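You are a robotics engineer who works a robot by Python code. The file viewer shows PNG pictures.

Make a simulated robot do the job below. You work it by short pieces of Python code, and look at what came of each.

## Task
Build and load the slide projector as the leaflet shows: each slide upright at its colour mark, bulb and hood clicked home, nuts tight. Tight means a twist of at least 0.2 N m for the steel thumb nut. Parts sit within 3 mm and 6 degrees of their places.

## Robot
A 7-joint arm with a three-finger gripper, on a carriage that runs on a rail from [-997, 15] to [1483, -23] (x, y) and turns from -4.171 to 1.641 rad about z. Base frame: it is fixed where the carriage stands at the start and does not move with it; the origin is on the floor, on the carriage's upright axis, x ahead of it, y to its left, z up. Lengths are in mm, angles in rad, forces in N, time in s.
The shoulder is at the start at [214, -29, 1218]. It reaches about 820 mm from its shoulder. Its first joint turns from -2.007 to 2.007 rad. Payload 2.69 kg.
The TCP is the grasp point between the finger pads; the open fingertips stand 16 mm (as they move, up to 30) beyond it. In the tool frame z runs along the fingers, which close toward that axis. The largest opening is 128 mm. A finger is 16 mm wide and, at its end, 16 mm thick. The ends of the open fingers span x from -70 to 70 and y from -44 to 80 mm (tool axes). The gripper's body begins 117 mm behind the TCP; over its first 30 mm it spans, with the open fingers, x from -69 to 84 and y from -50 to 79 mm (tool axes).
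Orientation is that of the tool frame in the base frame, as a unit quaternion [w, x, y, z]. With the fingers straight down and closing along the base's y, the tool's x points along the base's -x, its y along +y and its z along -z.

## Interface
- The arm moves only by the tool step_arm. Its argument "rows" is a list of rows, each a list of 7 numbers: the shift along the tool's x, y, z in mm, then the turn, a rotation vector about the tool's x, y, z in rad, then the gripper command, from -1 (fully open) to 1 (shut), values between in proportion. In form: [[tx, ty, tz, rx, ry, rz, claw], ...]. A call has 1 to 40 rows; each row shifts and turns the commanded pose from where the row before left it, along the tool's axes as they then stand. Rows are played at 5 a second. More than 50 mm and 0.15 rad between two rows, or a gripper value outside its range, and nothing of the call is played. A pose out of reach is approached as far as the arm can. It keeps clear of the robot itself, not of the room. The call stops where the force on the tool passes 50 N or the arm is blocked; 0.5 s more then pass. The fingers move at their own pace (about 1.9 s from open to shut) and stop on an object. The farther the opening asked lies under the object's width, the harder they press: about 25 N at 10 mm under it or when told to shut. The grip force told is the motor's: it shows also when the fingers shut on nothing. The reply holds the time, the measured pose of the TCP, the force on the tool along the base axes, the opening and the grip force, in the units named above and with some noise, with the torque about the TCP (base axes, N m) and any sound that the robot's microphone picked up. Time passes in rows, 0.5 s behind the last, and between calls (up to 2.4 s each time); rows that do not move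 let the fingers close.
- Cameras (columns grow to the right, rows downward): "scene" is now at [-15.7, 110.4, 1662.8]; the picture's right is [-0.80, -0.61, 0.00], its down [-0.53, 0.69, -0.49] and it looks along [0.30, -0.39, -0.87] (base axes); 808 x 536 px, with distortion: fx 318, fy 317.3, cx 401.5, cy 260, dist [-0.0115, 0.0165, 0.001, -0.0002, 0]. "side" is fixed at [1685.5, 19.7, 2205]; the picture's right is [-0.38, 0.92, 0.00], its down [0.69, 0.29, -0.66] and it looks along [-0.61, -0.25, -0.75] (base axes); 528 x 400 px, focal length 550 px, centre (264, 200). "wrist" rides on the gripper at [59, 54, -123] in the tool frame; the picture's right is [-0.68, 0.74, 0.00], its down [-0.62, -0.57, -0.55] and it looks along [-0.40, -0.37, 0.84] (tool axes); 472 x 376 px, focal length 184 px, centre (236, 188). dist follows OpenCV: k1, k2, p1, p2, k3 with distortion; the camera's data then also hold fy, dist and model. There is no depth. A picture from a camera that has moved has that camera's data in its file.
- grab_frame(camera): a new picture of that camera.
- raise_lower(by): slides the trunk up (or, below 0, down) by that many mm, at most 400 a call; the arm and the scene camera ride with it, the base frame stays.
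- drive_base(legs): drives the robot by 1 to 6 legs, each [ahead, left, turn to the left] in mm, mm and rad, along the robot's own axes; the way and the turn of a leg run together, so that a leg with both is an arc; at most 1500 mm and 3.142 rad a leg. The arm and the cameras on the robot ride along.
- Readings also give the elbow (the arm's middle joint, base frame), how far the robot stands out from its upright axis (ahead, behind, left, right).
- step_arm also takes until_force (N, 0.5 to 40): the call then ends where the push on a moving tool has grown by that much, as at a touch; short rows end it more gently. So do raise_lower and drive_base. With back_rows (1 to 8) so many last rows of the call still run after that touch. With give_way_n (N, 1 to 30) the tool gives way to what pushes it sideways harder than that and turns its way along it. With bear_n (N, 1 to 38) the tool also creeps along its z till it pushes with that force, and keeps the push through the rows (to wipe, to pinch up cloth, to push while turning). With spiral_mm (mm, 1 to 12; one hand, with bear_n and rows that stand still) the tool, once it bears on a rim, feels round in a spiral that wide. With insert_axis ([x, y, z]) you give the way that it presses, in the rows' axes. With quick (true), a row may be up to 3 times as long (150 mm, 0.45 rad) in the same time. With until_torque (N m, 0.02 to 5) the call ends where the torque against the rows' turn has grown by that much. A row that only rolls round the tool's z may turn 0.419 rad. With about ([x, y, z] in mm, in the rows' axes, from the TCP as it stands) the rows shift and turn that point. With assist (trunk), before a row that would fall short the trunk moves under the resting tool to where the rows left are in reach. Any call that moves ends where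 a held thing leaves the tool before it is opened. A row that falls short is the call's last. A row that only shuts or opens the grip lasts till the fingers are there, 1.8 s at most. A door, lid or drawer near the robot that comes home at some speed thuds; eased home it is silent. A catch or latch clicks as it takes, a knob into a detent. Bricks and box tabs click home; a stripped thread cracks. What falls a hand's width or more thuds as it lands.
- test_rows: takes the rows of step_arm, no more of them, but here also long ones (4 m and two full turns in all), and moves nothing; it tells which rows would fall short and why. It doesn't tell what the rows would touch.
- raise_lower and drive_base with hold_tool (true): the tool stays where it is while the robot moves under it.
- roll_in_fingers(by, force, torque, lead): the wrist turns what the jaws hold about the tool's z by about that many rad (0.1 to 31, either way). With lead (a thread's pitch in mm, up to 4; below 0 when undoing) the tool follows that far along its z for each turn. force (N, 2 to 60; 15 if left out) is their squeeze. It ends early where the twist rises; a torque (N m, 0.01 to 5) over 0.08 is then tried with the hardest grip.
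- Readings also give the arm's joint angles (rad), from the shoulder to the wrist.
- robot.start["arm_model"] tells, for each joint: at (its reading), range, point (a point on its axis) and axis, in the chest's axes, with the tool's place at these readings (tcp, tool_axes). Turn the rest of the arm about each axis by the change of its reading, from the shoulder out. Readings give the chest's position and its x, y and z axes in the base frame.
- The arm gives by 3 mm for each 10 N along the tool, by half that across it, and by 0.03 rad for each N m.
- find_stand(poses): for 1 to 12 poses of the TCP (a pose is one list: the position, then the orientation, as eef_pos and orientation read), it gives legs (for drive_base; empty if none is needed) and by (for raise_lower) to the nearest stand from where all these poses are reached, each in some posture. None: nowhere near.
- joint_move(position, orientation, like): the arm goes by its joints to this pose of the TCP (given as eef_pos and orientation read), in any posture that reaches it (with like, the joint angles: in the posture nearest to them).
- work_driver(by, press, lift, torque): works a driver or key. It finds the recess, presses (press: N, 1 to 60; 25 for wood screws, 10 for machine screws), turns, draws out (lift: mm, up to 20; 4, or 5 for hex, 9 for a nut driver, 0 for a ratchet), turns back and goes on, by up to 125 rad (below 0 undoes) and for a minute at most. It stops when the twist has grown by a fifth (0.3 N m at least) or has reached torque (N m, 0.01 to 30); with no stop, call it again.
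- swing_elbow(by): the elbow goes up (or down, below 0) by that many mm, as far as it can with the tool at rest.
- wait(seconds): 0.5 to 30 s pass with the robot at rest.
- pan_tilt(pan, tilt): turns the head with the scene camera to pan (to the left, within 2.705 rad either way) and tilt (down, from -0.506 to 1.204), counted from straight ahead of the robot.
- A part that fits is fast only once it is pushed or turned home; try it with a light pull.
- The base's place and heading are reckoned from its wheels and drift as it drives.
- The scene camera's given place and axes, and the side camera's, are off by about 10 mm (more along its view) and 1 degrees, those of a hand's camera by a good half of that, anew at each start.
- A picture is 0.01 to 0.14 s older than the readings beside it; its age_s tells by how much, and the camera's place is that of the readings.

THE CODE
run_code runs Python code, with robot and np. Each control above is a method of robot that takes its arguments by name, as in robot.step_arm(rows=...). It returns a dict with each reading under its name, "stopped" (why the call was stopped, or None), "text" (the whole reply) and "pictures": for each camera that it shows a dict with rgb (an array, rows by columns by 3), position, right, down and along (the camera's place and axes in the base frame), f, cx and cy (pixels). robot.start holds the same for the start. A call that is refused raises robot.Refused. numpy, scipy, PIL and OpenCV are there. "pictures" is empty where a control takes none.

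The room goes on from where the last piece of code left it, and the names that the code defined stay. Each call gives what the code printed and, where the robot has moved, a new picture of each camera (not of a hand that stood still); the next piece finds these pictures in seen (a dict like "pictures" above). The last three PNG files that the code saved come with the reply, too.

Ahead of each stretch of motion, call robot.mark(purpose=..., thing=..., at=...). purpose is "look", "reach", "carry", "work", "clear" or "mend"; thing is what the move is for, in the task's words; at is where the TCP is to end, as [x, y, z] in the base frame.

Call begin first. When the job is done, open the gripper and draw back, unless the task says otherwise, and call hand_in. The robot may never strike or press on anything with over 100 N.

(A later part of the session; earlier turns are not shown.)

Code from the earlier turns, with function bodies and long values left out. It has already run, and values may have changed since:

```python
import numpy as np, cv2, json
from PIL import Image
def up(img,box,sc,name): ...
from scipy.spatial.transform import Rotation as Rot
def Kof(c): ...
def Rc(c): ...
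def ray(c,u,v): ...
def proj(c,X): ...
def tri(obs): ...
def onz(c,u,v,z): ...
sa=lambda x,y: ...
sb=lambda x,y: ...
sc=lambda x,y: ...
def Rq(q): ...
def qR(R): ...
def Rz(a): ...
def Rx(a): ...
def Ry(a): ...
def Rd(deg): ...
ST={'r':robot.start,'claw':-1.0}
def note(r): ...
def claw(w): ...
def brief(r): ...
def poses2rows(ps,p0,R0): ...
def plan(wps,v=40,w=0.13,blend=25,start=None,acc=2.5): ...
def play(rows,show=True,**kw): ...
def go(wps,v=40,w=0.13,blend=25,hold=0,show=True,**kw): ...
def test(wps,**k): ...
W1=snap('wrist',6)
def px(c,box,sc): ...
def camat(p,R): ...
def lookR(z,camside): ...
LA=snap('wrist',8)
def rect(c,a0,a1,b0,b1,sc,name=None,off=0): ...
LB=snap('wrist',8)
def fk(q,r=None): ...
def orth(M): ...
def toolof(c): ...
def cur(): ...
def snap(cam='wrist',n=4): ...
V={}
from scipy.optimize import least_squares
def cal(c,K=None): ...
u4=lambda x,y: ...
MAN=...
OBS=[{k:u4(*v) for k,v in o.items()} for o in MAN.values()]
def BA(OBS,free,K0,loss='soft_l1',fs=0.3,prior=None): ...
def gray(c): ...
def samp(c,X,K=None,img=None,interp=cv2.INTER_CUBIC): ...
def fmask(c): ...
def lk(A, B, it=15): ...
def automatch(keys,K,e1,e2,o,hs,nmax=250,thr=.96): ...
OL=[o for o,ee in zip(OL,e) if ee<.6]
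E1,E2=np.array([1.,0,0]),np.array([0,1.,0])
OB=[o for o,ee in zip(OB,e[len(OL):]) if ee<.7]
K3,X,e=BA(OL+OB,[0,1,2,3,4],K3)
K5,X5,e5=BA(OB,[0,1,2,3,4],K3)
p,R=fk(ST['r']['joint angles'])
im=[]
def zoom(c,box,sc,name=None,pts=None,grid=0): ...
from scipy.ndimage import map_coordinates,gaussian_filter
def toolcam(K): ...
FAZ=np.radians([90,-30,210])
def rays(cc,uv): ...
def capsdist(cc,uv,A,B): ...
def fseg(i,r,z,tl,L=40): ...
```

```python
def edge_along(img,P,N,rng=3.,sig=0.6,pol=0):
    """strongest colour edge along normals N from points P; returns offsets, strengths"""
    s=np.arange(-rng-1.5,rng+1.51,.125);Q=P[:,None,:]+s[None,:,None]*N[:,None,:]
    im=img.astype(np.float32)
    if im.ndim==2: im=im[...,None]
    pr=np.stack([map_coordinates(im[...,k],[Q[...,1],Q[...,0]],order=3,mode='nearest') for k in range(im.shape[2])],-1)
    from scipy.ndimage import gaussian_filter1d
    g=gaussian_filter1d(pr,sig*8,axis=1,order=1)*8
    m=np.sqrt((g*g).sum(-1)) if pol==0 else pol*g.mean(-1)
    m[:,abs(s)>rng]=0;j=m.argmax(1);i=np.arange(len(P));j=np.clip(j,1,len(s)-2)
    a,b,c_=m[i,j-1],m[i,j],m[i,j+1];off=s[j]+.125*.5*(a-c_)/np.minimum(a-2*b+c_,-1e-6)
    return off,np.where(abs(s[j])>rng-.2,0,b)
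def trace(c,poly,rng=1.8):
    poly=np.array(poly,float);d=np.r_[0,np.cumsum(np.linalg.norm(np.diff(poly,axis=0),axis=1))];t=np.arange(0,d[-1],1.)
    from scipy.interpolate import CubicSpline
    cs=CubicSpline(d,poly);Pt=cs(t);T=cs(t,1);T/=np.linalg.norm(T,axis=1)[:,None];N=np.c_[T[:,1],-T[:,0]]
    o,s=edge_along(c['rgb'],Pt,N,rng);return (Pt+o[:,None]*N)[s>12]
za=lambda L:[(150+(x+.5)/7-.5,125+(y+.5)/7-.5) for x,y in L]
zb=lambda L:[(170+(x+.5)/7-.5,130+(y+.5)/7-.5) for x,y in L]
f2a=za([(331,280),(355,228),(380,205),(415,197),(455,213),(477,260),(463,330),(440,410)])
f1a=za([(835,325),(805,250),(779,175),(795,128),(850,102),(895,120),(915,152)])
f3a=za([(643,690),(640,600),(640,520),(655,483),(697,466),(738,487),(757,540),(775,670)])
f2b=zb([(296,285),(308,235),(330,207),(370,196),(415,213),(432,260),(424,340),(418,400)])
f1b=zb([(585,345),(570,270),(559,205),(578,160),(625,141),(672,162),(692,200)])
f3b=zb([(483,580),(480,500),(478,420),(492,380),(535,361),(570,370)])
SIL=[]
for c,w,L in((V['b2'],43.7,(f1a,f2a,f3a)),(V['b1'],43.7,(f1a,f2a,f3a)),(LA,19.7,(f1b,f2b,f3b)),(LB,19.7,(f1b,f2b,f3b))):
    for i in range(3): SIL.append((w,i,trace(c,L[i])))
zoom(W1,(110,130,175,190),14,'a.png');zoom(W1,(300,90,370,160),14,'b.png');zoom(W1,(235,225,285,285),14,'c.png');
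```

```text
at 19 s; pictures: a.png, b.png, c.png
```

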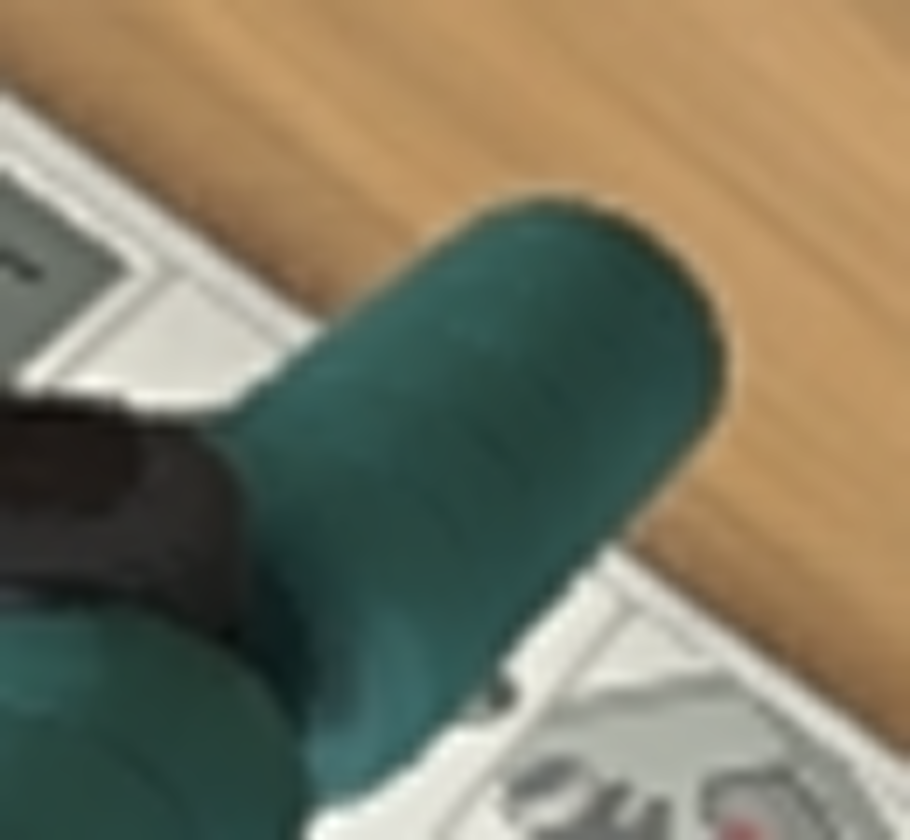

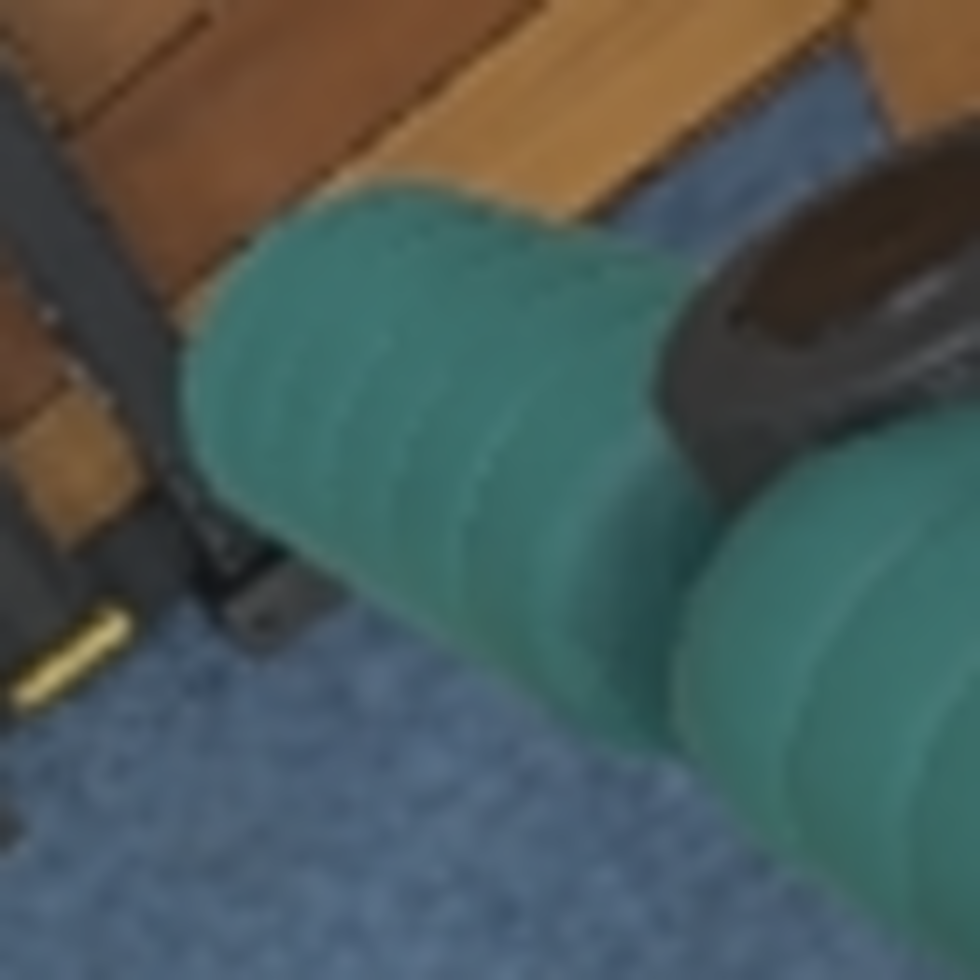

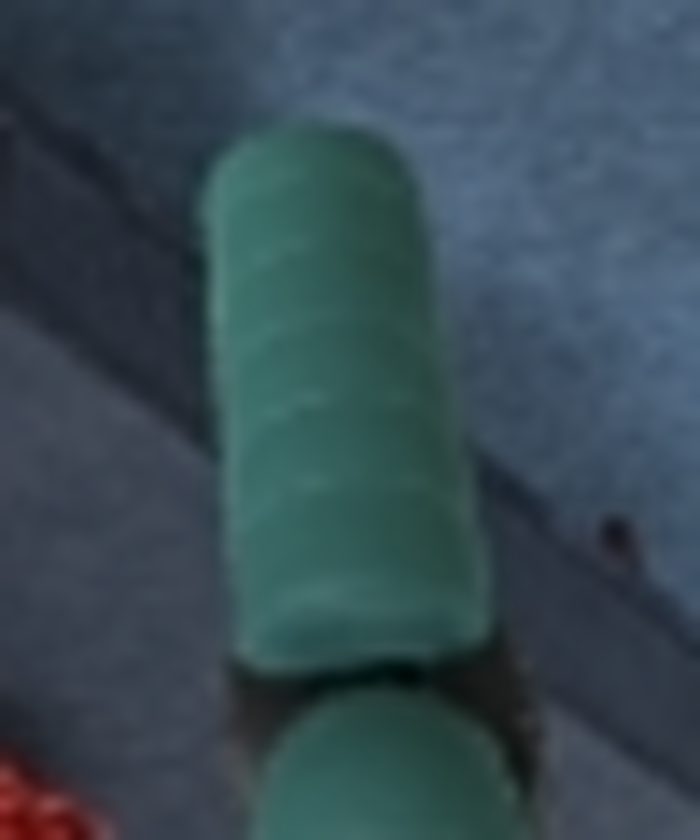

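```python
def zz(b,sc): return lambda L:[(b[0]+(x+.5)/sc-.5,b[1]+(y+.5)/sc-.5) for x,y in L]
SIL.append((128.1,1,trace(W1,zz((110,130),14)([(270,372),(380,290),(480,215),(550,195),(640,230),(705,300),(725,375),(700,445),(620,535),(530,640)]))))
SIL.append((128.1,0,trace(W1,zz((300,90),14)([(560,710),(420,625),(290,545),(215,485),(182,400),(215,300),(300,220),(390,180),(480,198),(620,245)]))))
SIL.append((128.1,2,trace(W1,zz((235,225),14)([(230,580),(215,400),(203,220),(235,150),(310,120),(385,145),(422,210),(450,380),(480,550)]))))
def rcyl_sil(cc,uv,A,ax,rho,fil,L=45):
    d=rays(cc,uv);o=cc['position']-A
    def sdf(t):
        X=o+d*t[:,None];h=X@ax;r=np.linalg.norm(X-h[:,None]*ax,axis=1)
        q0=r-(rho-fil);q1=abs(h-L/2)-(L/2-fil)
        return np.minimum(np.maximum(q0,q1),0)+np.hypot(np.maximum(q0,0),np.maximum(q1,0))-fil
    lo=np.full(len(d),30.);hi=np.full(len(d),420.)
    for _ in range(42):
        m1=hi-.618*(hi-lo);m2=lo+.618*(hi-lo);b=sdf(m1)<sdf(m2);hi=np.where(b,m2,hi);lo=np.where(b,lo,m1)
    t=(lo+hi)/2;return sdf(t)*184/t
def finger(i,r,z,tl):
    u=np.array([np.cos(FAZ[i]),np.sin(FAZ[i]),0]);return u*r+[0,0,z],u*np.sin(tl)-np.array([0,0,np.cos(tl)])
WS=[19.7,43.7,128.1]
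def fres(K,f):
    cc=toolcam(K);out=[]
    for w,i,uv in SIL:
        j=WS.index(w);A,ax=finger(i,*f[2+3*j:5+3*j]);out.append(rcyl_sil(cc,uv,A,ax,f[0],f[1]))
    return np.concatenate(out)
f0=np.array([8,4,18,28,0,30,28,0,72,16,0.])
def rr(x):
    K=np.r_[x[:6],0,0,0];return np.r_[fres(K,x[6:]),(x[6+8]-72.05)*10,(x[6+9]-16)*10]
o=least_squares(rr,np.r_[np.zeros(6),f0],loss='soft_l1',f_scale=.2,x_scale='jac',diff_step=None)
print(o.x[:3]*1000,o.x[3:6],o.x[6:],np.median(abs(o.fun)))
sd=np.sqrt(np.diag(np.linalg.inv(o.jac.T@o.jac)))*.3;print(sd[:3]*1000,sd[3:])
KF=np.r_[o.x[:6],0,0,0];FP=o.x[6:]
```

```text
[ 5.26 -5.49  0.03] [-0.28 -7.12  6.81] [ 7.83  3.97 17.72 28.85  0.02 29.87 30.1   0.03 72.05 16.    0.02] 0.10708080858209164
[2.55 1.28 0.57] [0.27 0.27 0.92 0.02 1.03 0.04 0.19 0.   0.05 0.19 0.   0.03 0.03 0.  ]
at 19 s; pictures: none, as the robot has not moved
```

```python
CAL=KF.copy()
def dev(c,d):
    c2=dict(c);c2['tp']=c['tp']+d[:3];c2['tR']=Rot.from_rotvec(d[3:6]/1000).as_matrix()@c['tR'];return c2
def BA2(OBS,st=.5,sr=1.5,sp=.15,fitK=False):
    keys=sorted({k for o in OBS for k in o});nk=len(keys)
    X0=np.array([tri([(cal(V[k]),*uv) for k,uv in o.items()])[0] for o in OBS])
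    idx={k:np.array([i for i,o in enumerate(OBS) if k in o]) for k in keys};uv={k:np.array([OBS[i][k] for i in idx[k]]) for k in keys}
    def res(x):
        D=x[:6*nk].reshape(-1,6);X=x[6*nk:].reshape(-1,3)
        r=np.concatenate([(proj(cal(dev(V[k],D[j])),X[idx[k]])-uv[k]).ravel() for j,k in enumerate(keys)])/sp
        r=np.sign(r)*np.sqrt(2*(np.sqrt(1+r*r)-1))
        return np.r_[r,(D/[st,st,st,sr,sr,sr]).ravel()]
    o=least_squares(res,np.r_[np.zeros(6*nk),X0.ravel()],x_scale='jac',max_nfev=40)
    for j,k in enumerate(keys):print(k,o.x[6*j:6*j+6])
    print('cost',o.cost,'med',np.median(abs(o.fun[:-6*nk]))*sp)
    return o.x[6*nk:].reshape(-1,3)
for n,o in zip(MAN,OBS): print('  ',n,*tri([(cal(V[k]),*uv) for k,uv in o.items()]))
X=BA2(OBS+OB,1e-3,1e-3);X=BA2(OBS+OB);print(X[:17])
X=BA2(OL,1e-3,1e-3);X=BA2(OL)
```

```text
socket [ 550.17 -439.99  900.04] [[-0.6, -0.1], [0.4, 0.8], [-0.2, 0.3]]
   ring [ 647.14 -439.08  865.31] [[-0.4, -0.3], [0.1, 0.8]]
   pinFL [ 586.77 -400.79  894.11] [[-0.8, -0.2], [0.6, 1.2], [-0.2, -0.0]]
   pinBL [ 585.42 -481.03  894.18] [[-0.2, -0.2], [-0.0, 0.8], [0.3, -0.4]]
   cBL [ 599.82 -495.84  886.83] [[-0.7, -0.4], [0.3, 0.9], [-0.2, 0.3]]
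   nut2 [ 525.53 -618.83  869.59] [[0.6, 0.4], [-0.4, -1.4]]
   knob [ 709.07 -634.12  930.14] [[0.0, 0.2], [0.1, -0.1], [0.0, -0.1]]
   hole [ 420.47 -589.7   878.75] [[-0.3, 0.2], [0.9, 0.4]]
   board [ 778.59 -281.81  857.71] [[-0.2, -0.2], [-0.0, 0.3]]
   greenF [ 638.8  -322.13  911.26] [[-0.9, -0.4], [-0.1, 0.9], [-0.5, 0.5]]
   greenB [ 638.05 -375.48  910.98] [[-0.9, -0.1], [0.7, 0.4], [-0.7, 0.3]]
   mirF [ 676.33 -328.77  911.6 ] [[-0.9, -0.3], [0.4, 0.3], [-0.6, 0.4]]
   mirB [ 675.84 -370.47  912.05] [[-1.0, -0.4], [0.5, 1.0], [-0.5, 0.2]]
   redF [ 713.27 -320.68  912.1 ] [[-1.1, -0.2], [0.9, 0.5], [-0.7, 0.1]]
   d1 [ 577.83 -603.48  865.93] [[-0.4, -0.2], [0.4, 0.7], [-0.2, -0.3]]
   d2 [ 576.91 -636.62  869.45] [[-0.3, -0.1], [0.5, 0.4], [-0.3, -0.3]]
   arrow [ 575.38 -334.26  889.71] [[-0.2, -0.0], [-0.2, 0.2]]
b1 [ 0. -0.  0. -0. -0. -0.]
b2 [-0. -0.  0. -0.  0.  0.]
o1 [-0.  0. -0.  0.  0.  0.]
cost 333.99852273467195 med 0.0998158778121063
b1 [ 0.85 -0.29  0.27  2.12  0.54  1.17]
b2 [-0.12 -0.24  0.21 -0.07 -0.03 -1.04]
o1 [-0.73  0.53 -0.47 -1.3  -0.03 -0.38]
cost 102.06957650212631 med 0.046003997985273035
[[ 550.   -439.9   899.93]
 [ 646.66 -438.62  867.19]
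 [ 586.72 -400.65  894.06]
 [ 585.77 -481.06  893.16]
 [ 599.78 -495.76  885.96]
 [ 525.99 -619.06  869.46]
 [ 710.19 -635.32  929.25]
 [ 414.3  -596.74  868.57]
 [ 776.8  -282.59  860.31]
 [ 638.86 -321.86  911.42]
 [ 637.89 -375.45  911.18]
 [ 676.31 -328.87  912.09]
 [ 675.56 -370.49  912.36]
 [ 713.26 -320.7   912.25]
 [ 577.87 -603.82  865.33]
 [ 576.93 -636.89  869.07]
 [ 575.22 -334.04  889.55]]
LA [-0.  0.  0.  0.  0. -0.]
LB [ 0. -0. -0. -0. -0.  0.]
LC [-0.  0.  0. -0.  0. -0.]
cost 1081.5377123232747 med 0.1255702219486373
LA [-0.64 -0.08  0.01  0.06  0.34  0.39]
LB [ 0.56 -0.91 -0.59 -2.01  0.1   0.63]
LC [ 0.08  0.99  0.59  0.86  0.09 -0.71]
cost 10.243157314484792 med 0.006413197460229254
at 19 s; pictures: none, as the robot has not moved
```

```python
rows=[]
for i in range(8):
    r=note(robot.wait(seconds=0.5));c=snap('wrist',2);pf,Rf=fk(r['joint angles'])
    A=gray(c)[45:78,335:368];B=gray(V['b2'])[45:78,335:368]
    rv=lambda R:Rot.from_matrix(R@Rd(45).T).as_rotvec()*1000
    rows.append(np.r_[r['eef_pos'],c['tp'],pf,rv(Rq(r['orientation'])),rv(c['tR']),rv(Rf),lk(A,B)[0],r['force']])
rows=np.array(rows);print(rows[:,:9]);print(rows[:,9:]);print(rows.mean(0));print(rows.std(0));print(r['text'])
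```

```text
[[ 633.1  -517.1   951.2   633.21 -517.28  951.69  632.92 -518.26  951.82]
 [ 633.1  -517.1   951.3   633.31 -517.2   951.69  632.9  -517.79  951.82]
 [ 633.1  -517.1   951.3   633.31 -517.2   951.69  632.9  -517.79  951.82]
 [ 633.1  -517.1   951.3   633.31 -517.19  951.69  632.9  -517.79  951.82]
 [ 633.1  -517.1   951.2   633.31 -517.2   951.69  632.9  -517.79  951.82]
 [ 633.1  -517.1   951.3   633.31 -517.2   951.69  632.9  -517.79  951.82]
 [ 633.1  -517.1   951.3   633.2  -517.2   951.69  632.9  -517.79  951.82]
 [ 633.1  -517.1   951.3   633.31 -517.3   951.69  632.9  -517.79  951.82]]
[[ 2.16  5.23 -5.82  2.63  2.69 -4.94  0.74  3.22 -2.75  0.16  0.5  -0.4   0.2  -0.2 ]
 [ 2.16  5.23 -5.82  2.75  2.73 -5.33  2.42  3.65 -3.76  0.32  0.6   1.1   0.1  -0.1 ]
 [ 2.16  5.23 -5.82  2.75  2.73 -5.33  2.42  3.65 -3.76  0.3   0.61 -1.2  -0.7  -0.7 ]
 [ 2.16  5.23 -5.82  2.8   2.74 -5.33  2.42  3.65 -3.76  0.33  0.62  0.7  -0.1   0.3 ]
 [ 2.16  5.23 -5.82  2.75  2.73 -5.33  2.42  3.65 -3.76  0.3   0.6   0.3   0.1  -0.5 ]
 [ 2.16  5.23 -5.82  2.75  2.73 -5.33  2.42  3.65 -3.76  0.32  0.58 -0.8  -0.6   0.2 ]
 [ 2.16  5.23 -5.82  2.75  2.76 -5.33  2.42  3.65 -3.76  0.31  0.58  0.4   0.8   0.  ]
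 [ 2.16  5.23 -5.82  2.75  2.73 -5.33  2.42  3.65 -3.76  0.25  0.57 -0.9   0.8  -0.3 ]]
[ 633.1  -517.1   951.28  633.28 -517.22  951.69  632.9  -517.85  951.82    2.16    5.23   -5.82    2.74    2.73   -5.29    2.21    3.6    -3.63    0.29
    0.58   -0.1     0.08   -0.16]
[0.   0.   0.04 0.04 0.04 0.   0.01 0.16 0.   0.   0.   0.   0.04 0.02 0.13 0.55 0.14 0.33 0.05 0.04 0.78 0.52 0.32]
time: 23.5
eef_pos: [633.1, -517.1, 951.3]
orientation: [-0.002, -0.38, 0.925, 0.002]
force: [-0.9, 0.8, -0.3]
mean force: [-0.17, 0.26, -0.16]
ft_torque: [0.02, -0.01, -0.01]
grip_width: 43.7
grip_force: 0.1
joint angles: [0.634, -0.468, 0.681, 2.114, -0.11, 0.405, -2.107]
elbow: [597.7, -410.3, 1439.4]
trunk travel left (down, up): [-855.0, 135.0]
robot x, y, heading: [517.1, -6.6, -1.064]
stands out: [691.0, 966.0, 1080.0, 1556.0]
chest position: [517.9, -8.4, 1238.1]
chest axes: [[0.485, -0.8745, 0.0], [0.8745, 0.485, 0.0], [0.0, 0.0, 1.0]]
head pan, tilt: [-0.92, 1.059]
at 24 s; pictures: scene, wrist, side
```

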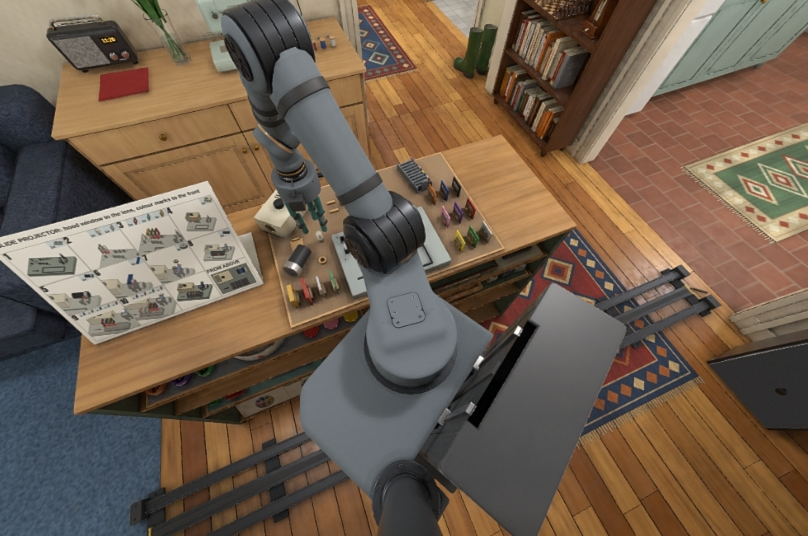

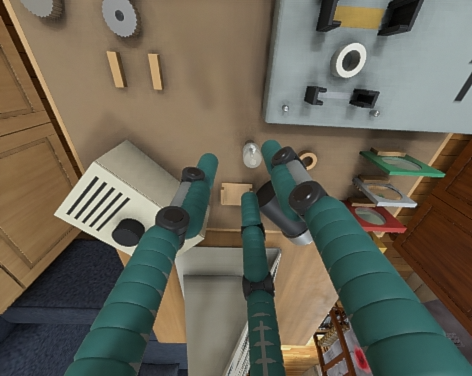

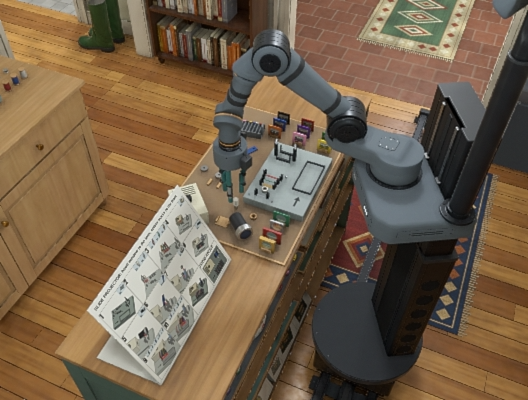

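```python
V['b3']=snap('wrist',8)
c0,c1=V['b2'],V['b3']
print('data',c1['tp']-c0['tp'],Rot.from_matrix(c1['tR']@c0['tR'].T).as_rotvec()*1000)
pts=[((351,61),900),((120,16),869),((155,70),866),((118,70),866),((100,200),915),((128,235),930),((315,96),905),((366,99),905),((285,108),893),((376,113),893),((390,165),890),((456,98),888),((222,185),863),((30,100),500),((25,200),400),((440,200),0),((215,290),860),((225,350),900)]
UV=[];DD=[];XX=[]
for (x,y),z in pts:
    x=min(x,455);r=lk(gray(c0)[y-16:y+17,x-16:x+17],gray(c1)[y-16:y+17,x-16:x+17])
    if r is None or r[2]<.08: continue
    o,d=ray(cal(c0),x,y);X=o+d*min((z-o[2])/d[2] if d[2]<0 else 400,1000)
    XX.append(X);UV.append(np.array([x,y])+r[0])
XX=np.array(XX);UV=np.array(UV)
o=least_squares(lambda d:(proj(cal(dev(c0,d)),XX)-UV).ravel(),np.zeros(6),loss='soft_l1',f_scale=.05);print('seen',o.x,np.abs(o.fun).mean(),len(XX))
```

```text
data [ 0.28 -0.57  1.48] [-0.62  0.24 -2.5 ]
seen [ 0.28  0.13  0.18 -0.83  0.58 -1.51] 0.0842564836896571 14
at 24 s; pictures: none, as the robot has not moved
```

```python
def BA2(OBS,sig,sp=.15,apply=False):
    keys=sorted({k for o in OBS for k in o});nk=len(keys)
    X0=np.array([tri([(cal(V[k]),*uv) for k,uv in o.items()])[0] for o in OBS])
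    idx={k:np.array([i for i,o in enumerate(OBS) if k in o]) for k in keys};uv={k:np.array([OBS[i][k] for i in idx[k]]) for k in keys}
    SG=np.array([[sig.get(k,(.15,.4))[0]]*3+[sig.get(k,(.15,.4))[1]]*3 for k in keys])
    def res(x):
        D=x[:6*nk].reshape(-1,6);X=x[6*nk:].reshape(-1,3)
        r=np.concatenate([(proj(cal(dev(V[k],D[j])),X[idx[k]])-uv[k]).ravel() for j,k in enumerate(keys)])/sp
        r=np.sign(r)*np.sqrt(2*(np.sqrt(1+r*r)-1))
        return np.r_[r,(D/SG).ravel()]
    o=least_squares(res,np.r_[np.zeros(6*nk),X0.ravel()],x_scale='jac',max_nfev=40)
    for j,k in enumerate(keys):
        print(k,o.x[6*j:6*j+6])
        if apply: V[k]=dev(V[k],o.x[6*j:6*j+6])
    print('cost',o.cost,'med',np.median(abs(o.fun[:-6*nk]))*sp)
    return o.x[6*nk:].reshape(-1,3)
V['b2']['tp']=V['b3']['tp']-[0.28,0.13,0.18];V['b2']['tR']=Rot.from_rotvec(-np.array([-0.83,0.58,-1.51])/1000).as_matrix()@V['b3']['tR']
X=BA2(OBS+OB,dict(o1=(.8,1.5),b1=(.8,1.5),b2=(.1,.3)),apply=True)
for n,x in zip(MAN,X):print(n,x)
def zat(c,X,hw,sc,name=None,lines=None):
    cc=cal(c);u,v=proj(cc,X)[0];x0=int(np.clip(round(u)-hw,0,c['rgb'].shape[1]-2*hw));y0=int(np.clip(round(v)-hw,0,c['rgb'].shape[0]-2*hw))
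    im=zoom(c,(x0,y0,x0+2*hw,y0+2*hw),sc)
    for L in lines or []:
        q=(proj(cc,L)-[x0,y0]+.5)*sc-.5;cv2.polylines(im,[np.round(q*16).astype(np.int32)],False,(255,0,0),1,cv2.LINE_AA,4)
    if name: Image.fromarray(im).save(name)
    return im,(x0,y0)
ims=[zat(V[k],[630,-508,880],18,15) for k in('o1','b1','b3')];print([i[1] for i in ims])
Image.fromarray(np.hstack([i[0] for i in ims])).save('a.png')
```

```text
b1 [ 1.   -0.76  1.23  1.95  0.59  1.19]
b2 [-0.    0.01 -0.02  0.01  0.01 -0.03]
o1 [-0.78  0.07  0.09 -2.37 -0.74 -0.48]
cost 99.9913365786673 med 0.05009973420716372
socket [ 550.14 -440.37  901.06]
ring [ 646.68 -439.11  868.51]
pinFL [ 586.84 -401.18  895.28]
pinBL [ 585.89 -481.51  894.27]
cBL [ 599.9  -496.2   887.11]
nut2 [ 526.17 -619.39  870.69]
knob [ 710.29 -635.75  930.33]
hole [ 414.02 -597.67  868.86]
board [ 776.32 -283.52  861.96]
greenF [ 638.85 -322.59  912.75]
greenB [ 637.94 -376.02  912.43]
mirF [ 676.2  -329.56  913.41]
mirB [ 675.56 -371.08  913.64]
redF [ 713.07 -321.45  913.7 ]
d1 [ 578.   -604.2   866.48]
d2 [ 577.06 -637.25  870.23]
arrow [ 575.34 -334.73  890.9 ]
[(233, 150), (211, 131), (232, 131)]
at 24 s; pictures: a.png
```

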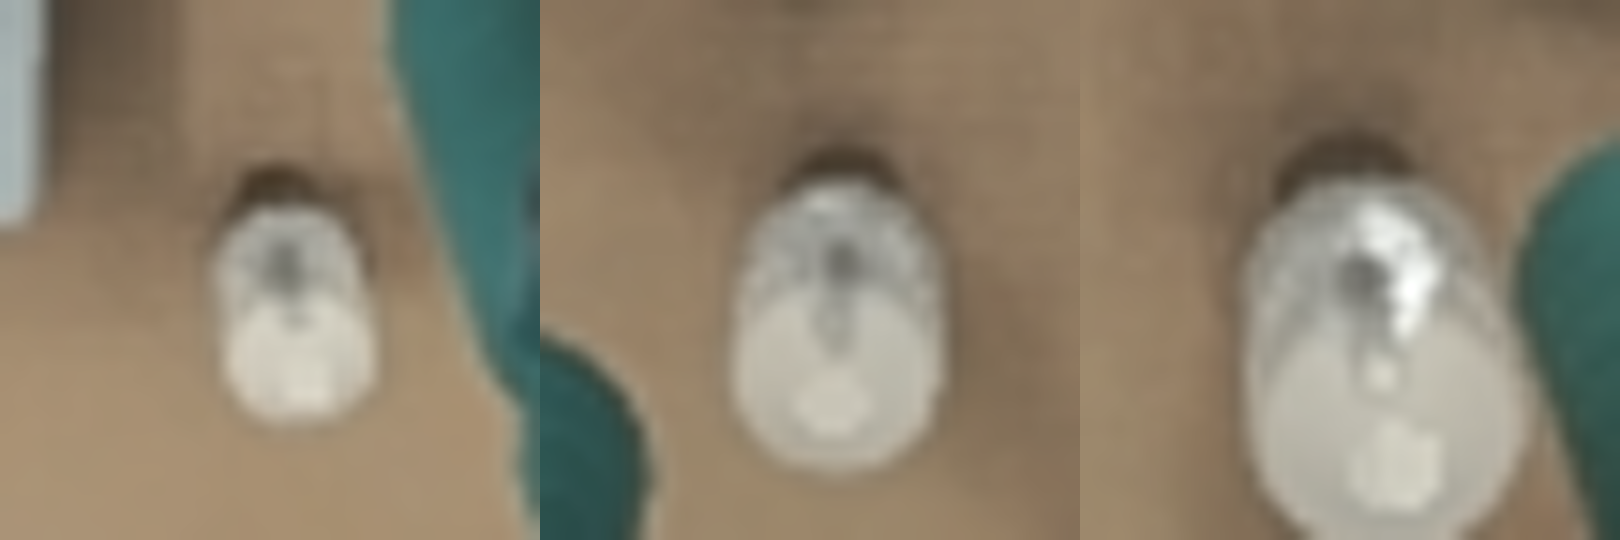

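```python
def seg(A,B,n=8,m=.12):
    t=np.linspace(m,1-m,n)[:,None];return np.array(A,float)*(1-t)+np.array(B,float)*t
def circ(C,r,a0=0,a1=2*np.pi,n=24,e1=E1,e2=E2):
    a=np.linspace(a0,a1,n);return np.array(C,float)+r*(np.cos(a)[:,None]*e1+np.sin(a)[:,None]*e2)
def fitm(model,x0,views,free=None,rngs=(2.5,1.5,1.0),minS=4,show=None,sc=10,prior=None,verbose=True,pad=8,usemask=False):
    """model(x,cam,key)-> list of Nx3 curves (or (curve,polarity))"""
    x=np.array(x0,float);free=list(range(len(x))) if free is None else list(free)
    cams={k:cal(V[k]) for k in views}
    def cur_(x,k):
        out=[]
        for cu in model(x,cams[k],k):
            pol=0
            if isinstance(cu,tuple):cu,pol=cu
            out.append((cu,pol))
        return out
    for rng in rngs:
        ob={}
        for k in views:
            cs=cur_(x,k);Pp=[proj(cams[k],c) for c,_ in cs];T=np.vstack([np.gradient(p,axis=0) for p in Pp]);Pp=np.vstack(Pp)
            N=np.c_[T[:,1],-T[:,0]];N/=np.linalg.norm(N,axis=1)[:,None]+1e-9
            o,s=edge_along(V[k]['rgb'],Pp,N,rng);h,w=V[k]['rgb'].shape[:2]
            ok=(s>minS)&(Pp[:,0]>2)&(Pp[:,0]<w-3)&(Pp[:,1]>2)&(Pp[:,1]<h-3)
            Q=Pp+o[:,None]*N
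            if usemask:
                hsv=cv2.cvtColor(V[k]['rgb'],cv2.COLOR_RGB2HSV);m=cv2.dilate(((hsv[...,0]>80)&(hsv[...,0]<96)&(hsv[...,1]>90)).astype(np.uint8),np.ones((5,5),np.uint8))
                qi=np.clip(np.round(Q).astype(int),0,[w-1,h-1]);ok&=m[qi[:,1],qi[:,0]]==0
            ob[k]=(Q,N,ok,np.minimum(s/15,1))
        def res(y):
            z=x.copy();z[free]=y;r=[]
            for k in views:
                Q,N,ok,wt=ob[k];Pp=proj(cams[k],np.vstack([c for c,_ in cur_(z,k)]));r.append((((Pp-Q)*N).sum(1)*wt)[ok])
            if prior: r.append([0.2*(z[i]-m)/s for i,(m,s) in prior.items()])
            return np.concatenate(r)
        o=least_squares(res,x[free],loss='cauchy',f_scale=.3);x[free]=o.x
    sd=np.sqrt(np.diag(np.linalg.pinv(o.jac.T@o.jac)))*.3
    if verbose: print('x',x,'\n sd',sd,'med',np.median(abs(o.fun)).round(3),'n',len(o.fun))
    if show: overlay(model,x,views,show,sc,pad)
    return x
def overlay(model,x,views,name,sc=10,pad=8):
    ims=[]
    for k in views:
        cc=cal(V[k]);Ls=[proj(cc,c[0] if isinstance(c,tuple) else c) for c in model(x,cc,k)];A=np.vstack(Ls);h,w=V[k]['rgb'].shape[:2]
        x0,y0=np.clip(np.floor(A.min(0)-pad).astype(int),0,[w-20,h-20]);x1,y1=np.clip(np.ceil(A.max(0)+pad).astype(int),[x0+20,y0+20],[w,h])
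        im=zoom(V[k],(x0,y0,x1,y1),sc)
        for q in Ls: cv2.polylines(im,[np.round(((q-[x0,y0]+.5)*sc-.5)*16).astype(np.int32)],False,(255,0,255),1,cv2.LINE_AA,4)
        ims.append(im)
    H=max(i.shape[0] for i in ims);Image.fromarray(np.hstack([np.pad(i,((0,H-i.shape[0]),(0,6),(0,0))) for i in ims])).save(name)
def vcyl(cc,x,y,r,z0,z1,top=True,bot=True,sides=True,full=False,n=12):
    d=cc['position'][:2]-[x,y];a=np.arctan2(d[1],d[0]);b=np.arccos(min(.999,r/np.linalg.norm(d)));out=[]
    if top: out.append(circ([x,y,z1],r,a+b,a+2*np.pi-b,n) if not full else circ([x,y,z1],r,n=2*n))
    if bot: out.append(circ([x,y,z0],r,a-b*.8,a+b*.8,n))
    if sides:
        for s in(1,-1):
            q=np.array([x+r*np.cos(a+s*b),y+r*np.sin(a+s*b)]);out.append(seg([*q,z0],[*q,z1],6))
    return out
def bulbm(x,cc,k):
    d=cc['position'][:2]-x[:2];a=np.arctan2(d[1],d[0])
    return vcyl(cc,x[0],x[1],x[2],x[3],x[4])+[circ([x[0],x[1],x[6]],x[5],a-.9,a+.9,7)]
t=tri([(cal(V['o1']),233+297/15-.5,150+362/15-.5),(cal(V['b1']),211+(836-540)/15-.5,131+375/15-.5),(cal(V['b3']),232+(1385-1080)/15-.5,131+435/15-.5)]);print(t)
xb=fitm(bulbm,[*t[0][:2],9,t[0][2]-22,t[0][2],5,t[0][2]-36],['o1','b1','b3'],show='a.png',sc=14)
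def sockm(x,cc,k): return [circ(x[:3],x[3]),circ(x[:3],x[4])]
xs=fitm(sockm,[550.1,-440.4,901,10.5,6],['o1','b1','b3'],show='b.png',sc=10)
```

```text
(array([ 630.99, -507.17,  903.82]), [[0.3, 0.0], [-0.3, 0.2], [0.4, -0.5]])
x [ 631.25 -507.06    8.91  881.    903.      8.71  880.27] 
 sd [0.1  0.09 0.1  0.51 0.46 0.63 1.92] med 0.15 n 128
x [ 550.46 -440.8   901.82   10.6     6.35] 
 sd [0.04 0.05 0.14 0.04 0.04] med 0.113 n 144
at 24 s; pictures: a.png, b.png
```

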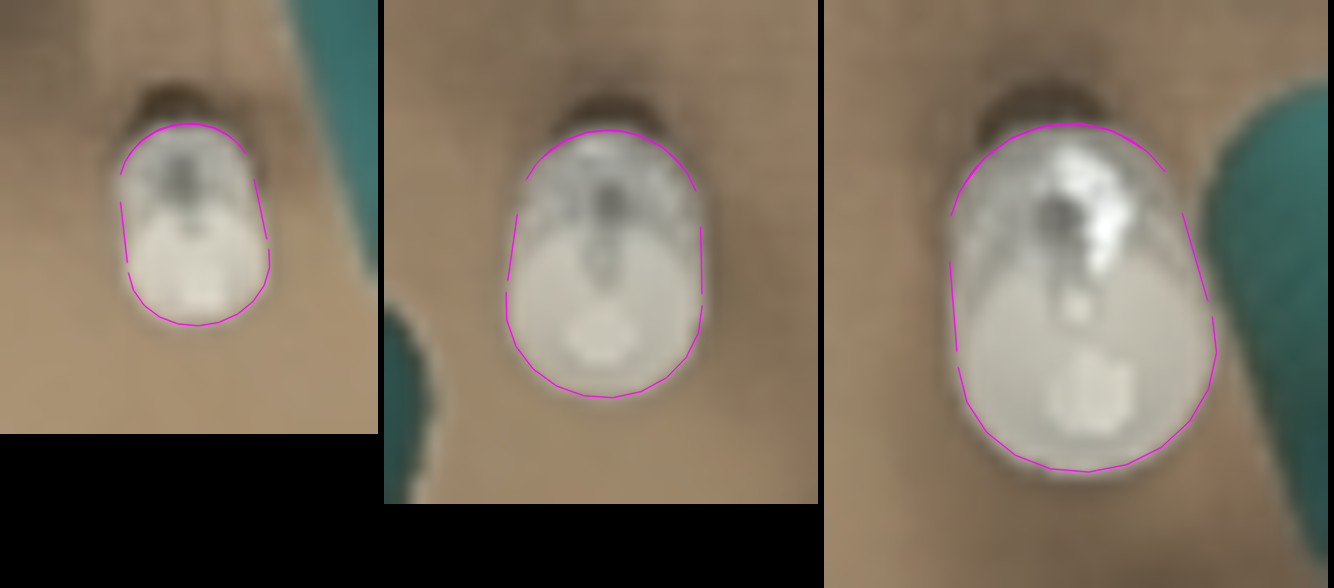

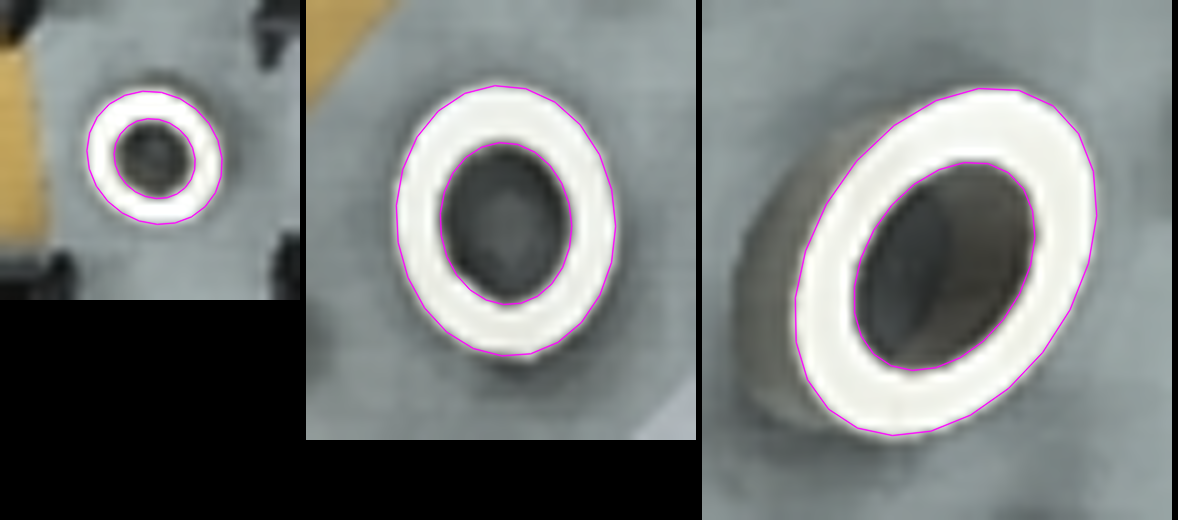

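```python
def ortho(k,x0,x1,y0,y1,z,sc,name=None,tick=10):
    A,B=np.meshgrid(np.arange(x0,x1,1/sc),np.arange(y1,y0,-1/sc));c=V[k] if isinstance(k,str) else k
    im=samp(c,np.stack([A,B,np.full_like(A,z)],-1)).copy()
    for x in np.arange(np.ceil(x0/tick)*tick,x1,tick):
        cv2.line(im,(int((x-x0)*sc),0),(int((x-x0)*sc),8),(255,0,0),1);cv2.putText(im,str(int(x)),(int((x-x0)*sc)-14,22),0,.42,(255,0,0),1,cv2.LINE_AA)
    for y in np.arange(np.ceil(y0/tick)*tick,y1,tick):
        cv2.line(im,(0,int((y1-y)*sc)),(8,int((y1-y)*sc)),(255,0,0),1);cv2.putText(im,str(int(y)),(10,int((y1-y)*sc)+4),0,.42,(255,0,0),1,cv2.LINE_AA)
    if name: Image.fromarray(im).save(name)
    return im
def bright(im,g=.6): return (255*(im/255.)**g).astype(np.uint8)
Image.fromarray(bright(zoom(V['b3'],(290,0,440,125),11))).save('a.png')
Image.fromarray(bright(zoom(V['b1'],(115,0,290,125),10))).save('b.png')
Image.fromarray(bright(zoom(V['o1'],(135,100,240,168),15))).save('c.png')
```

```text
at 24 s; pictures: a.png, b.png, c.png
```

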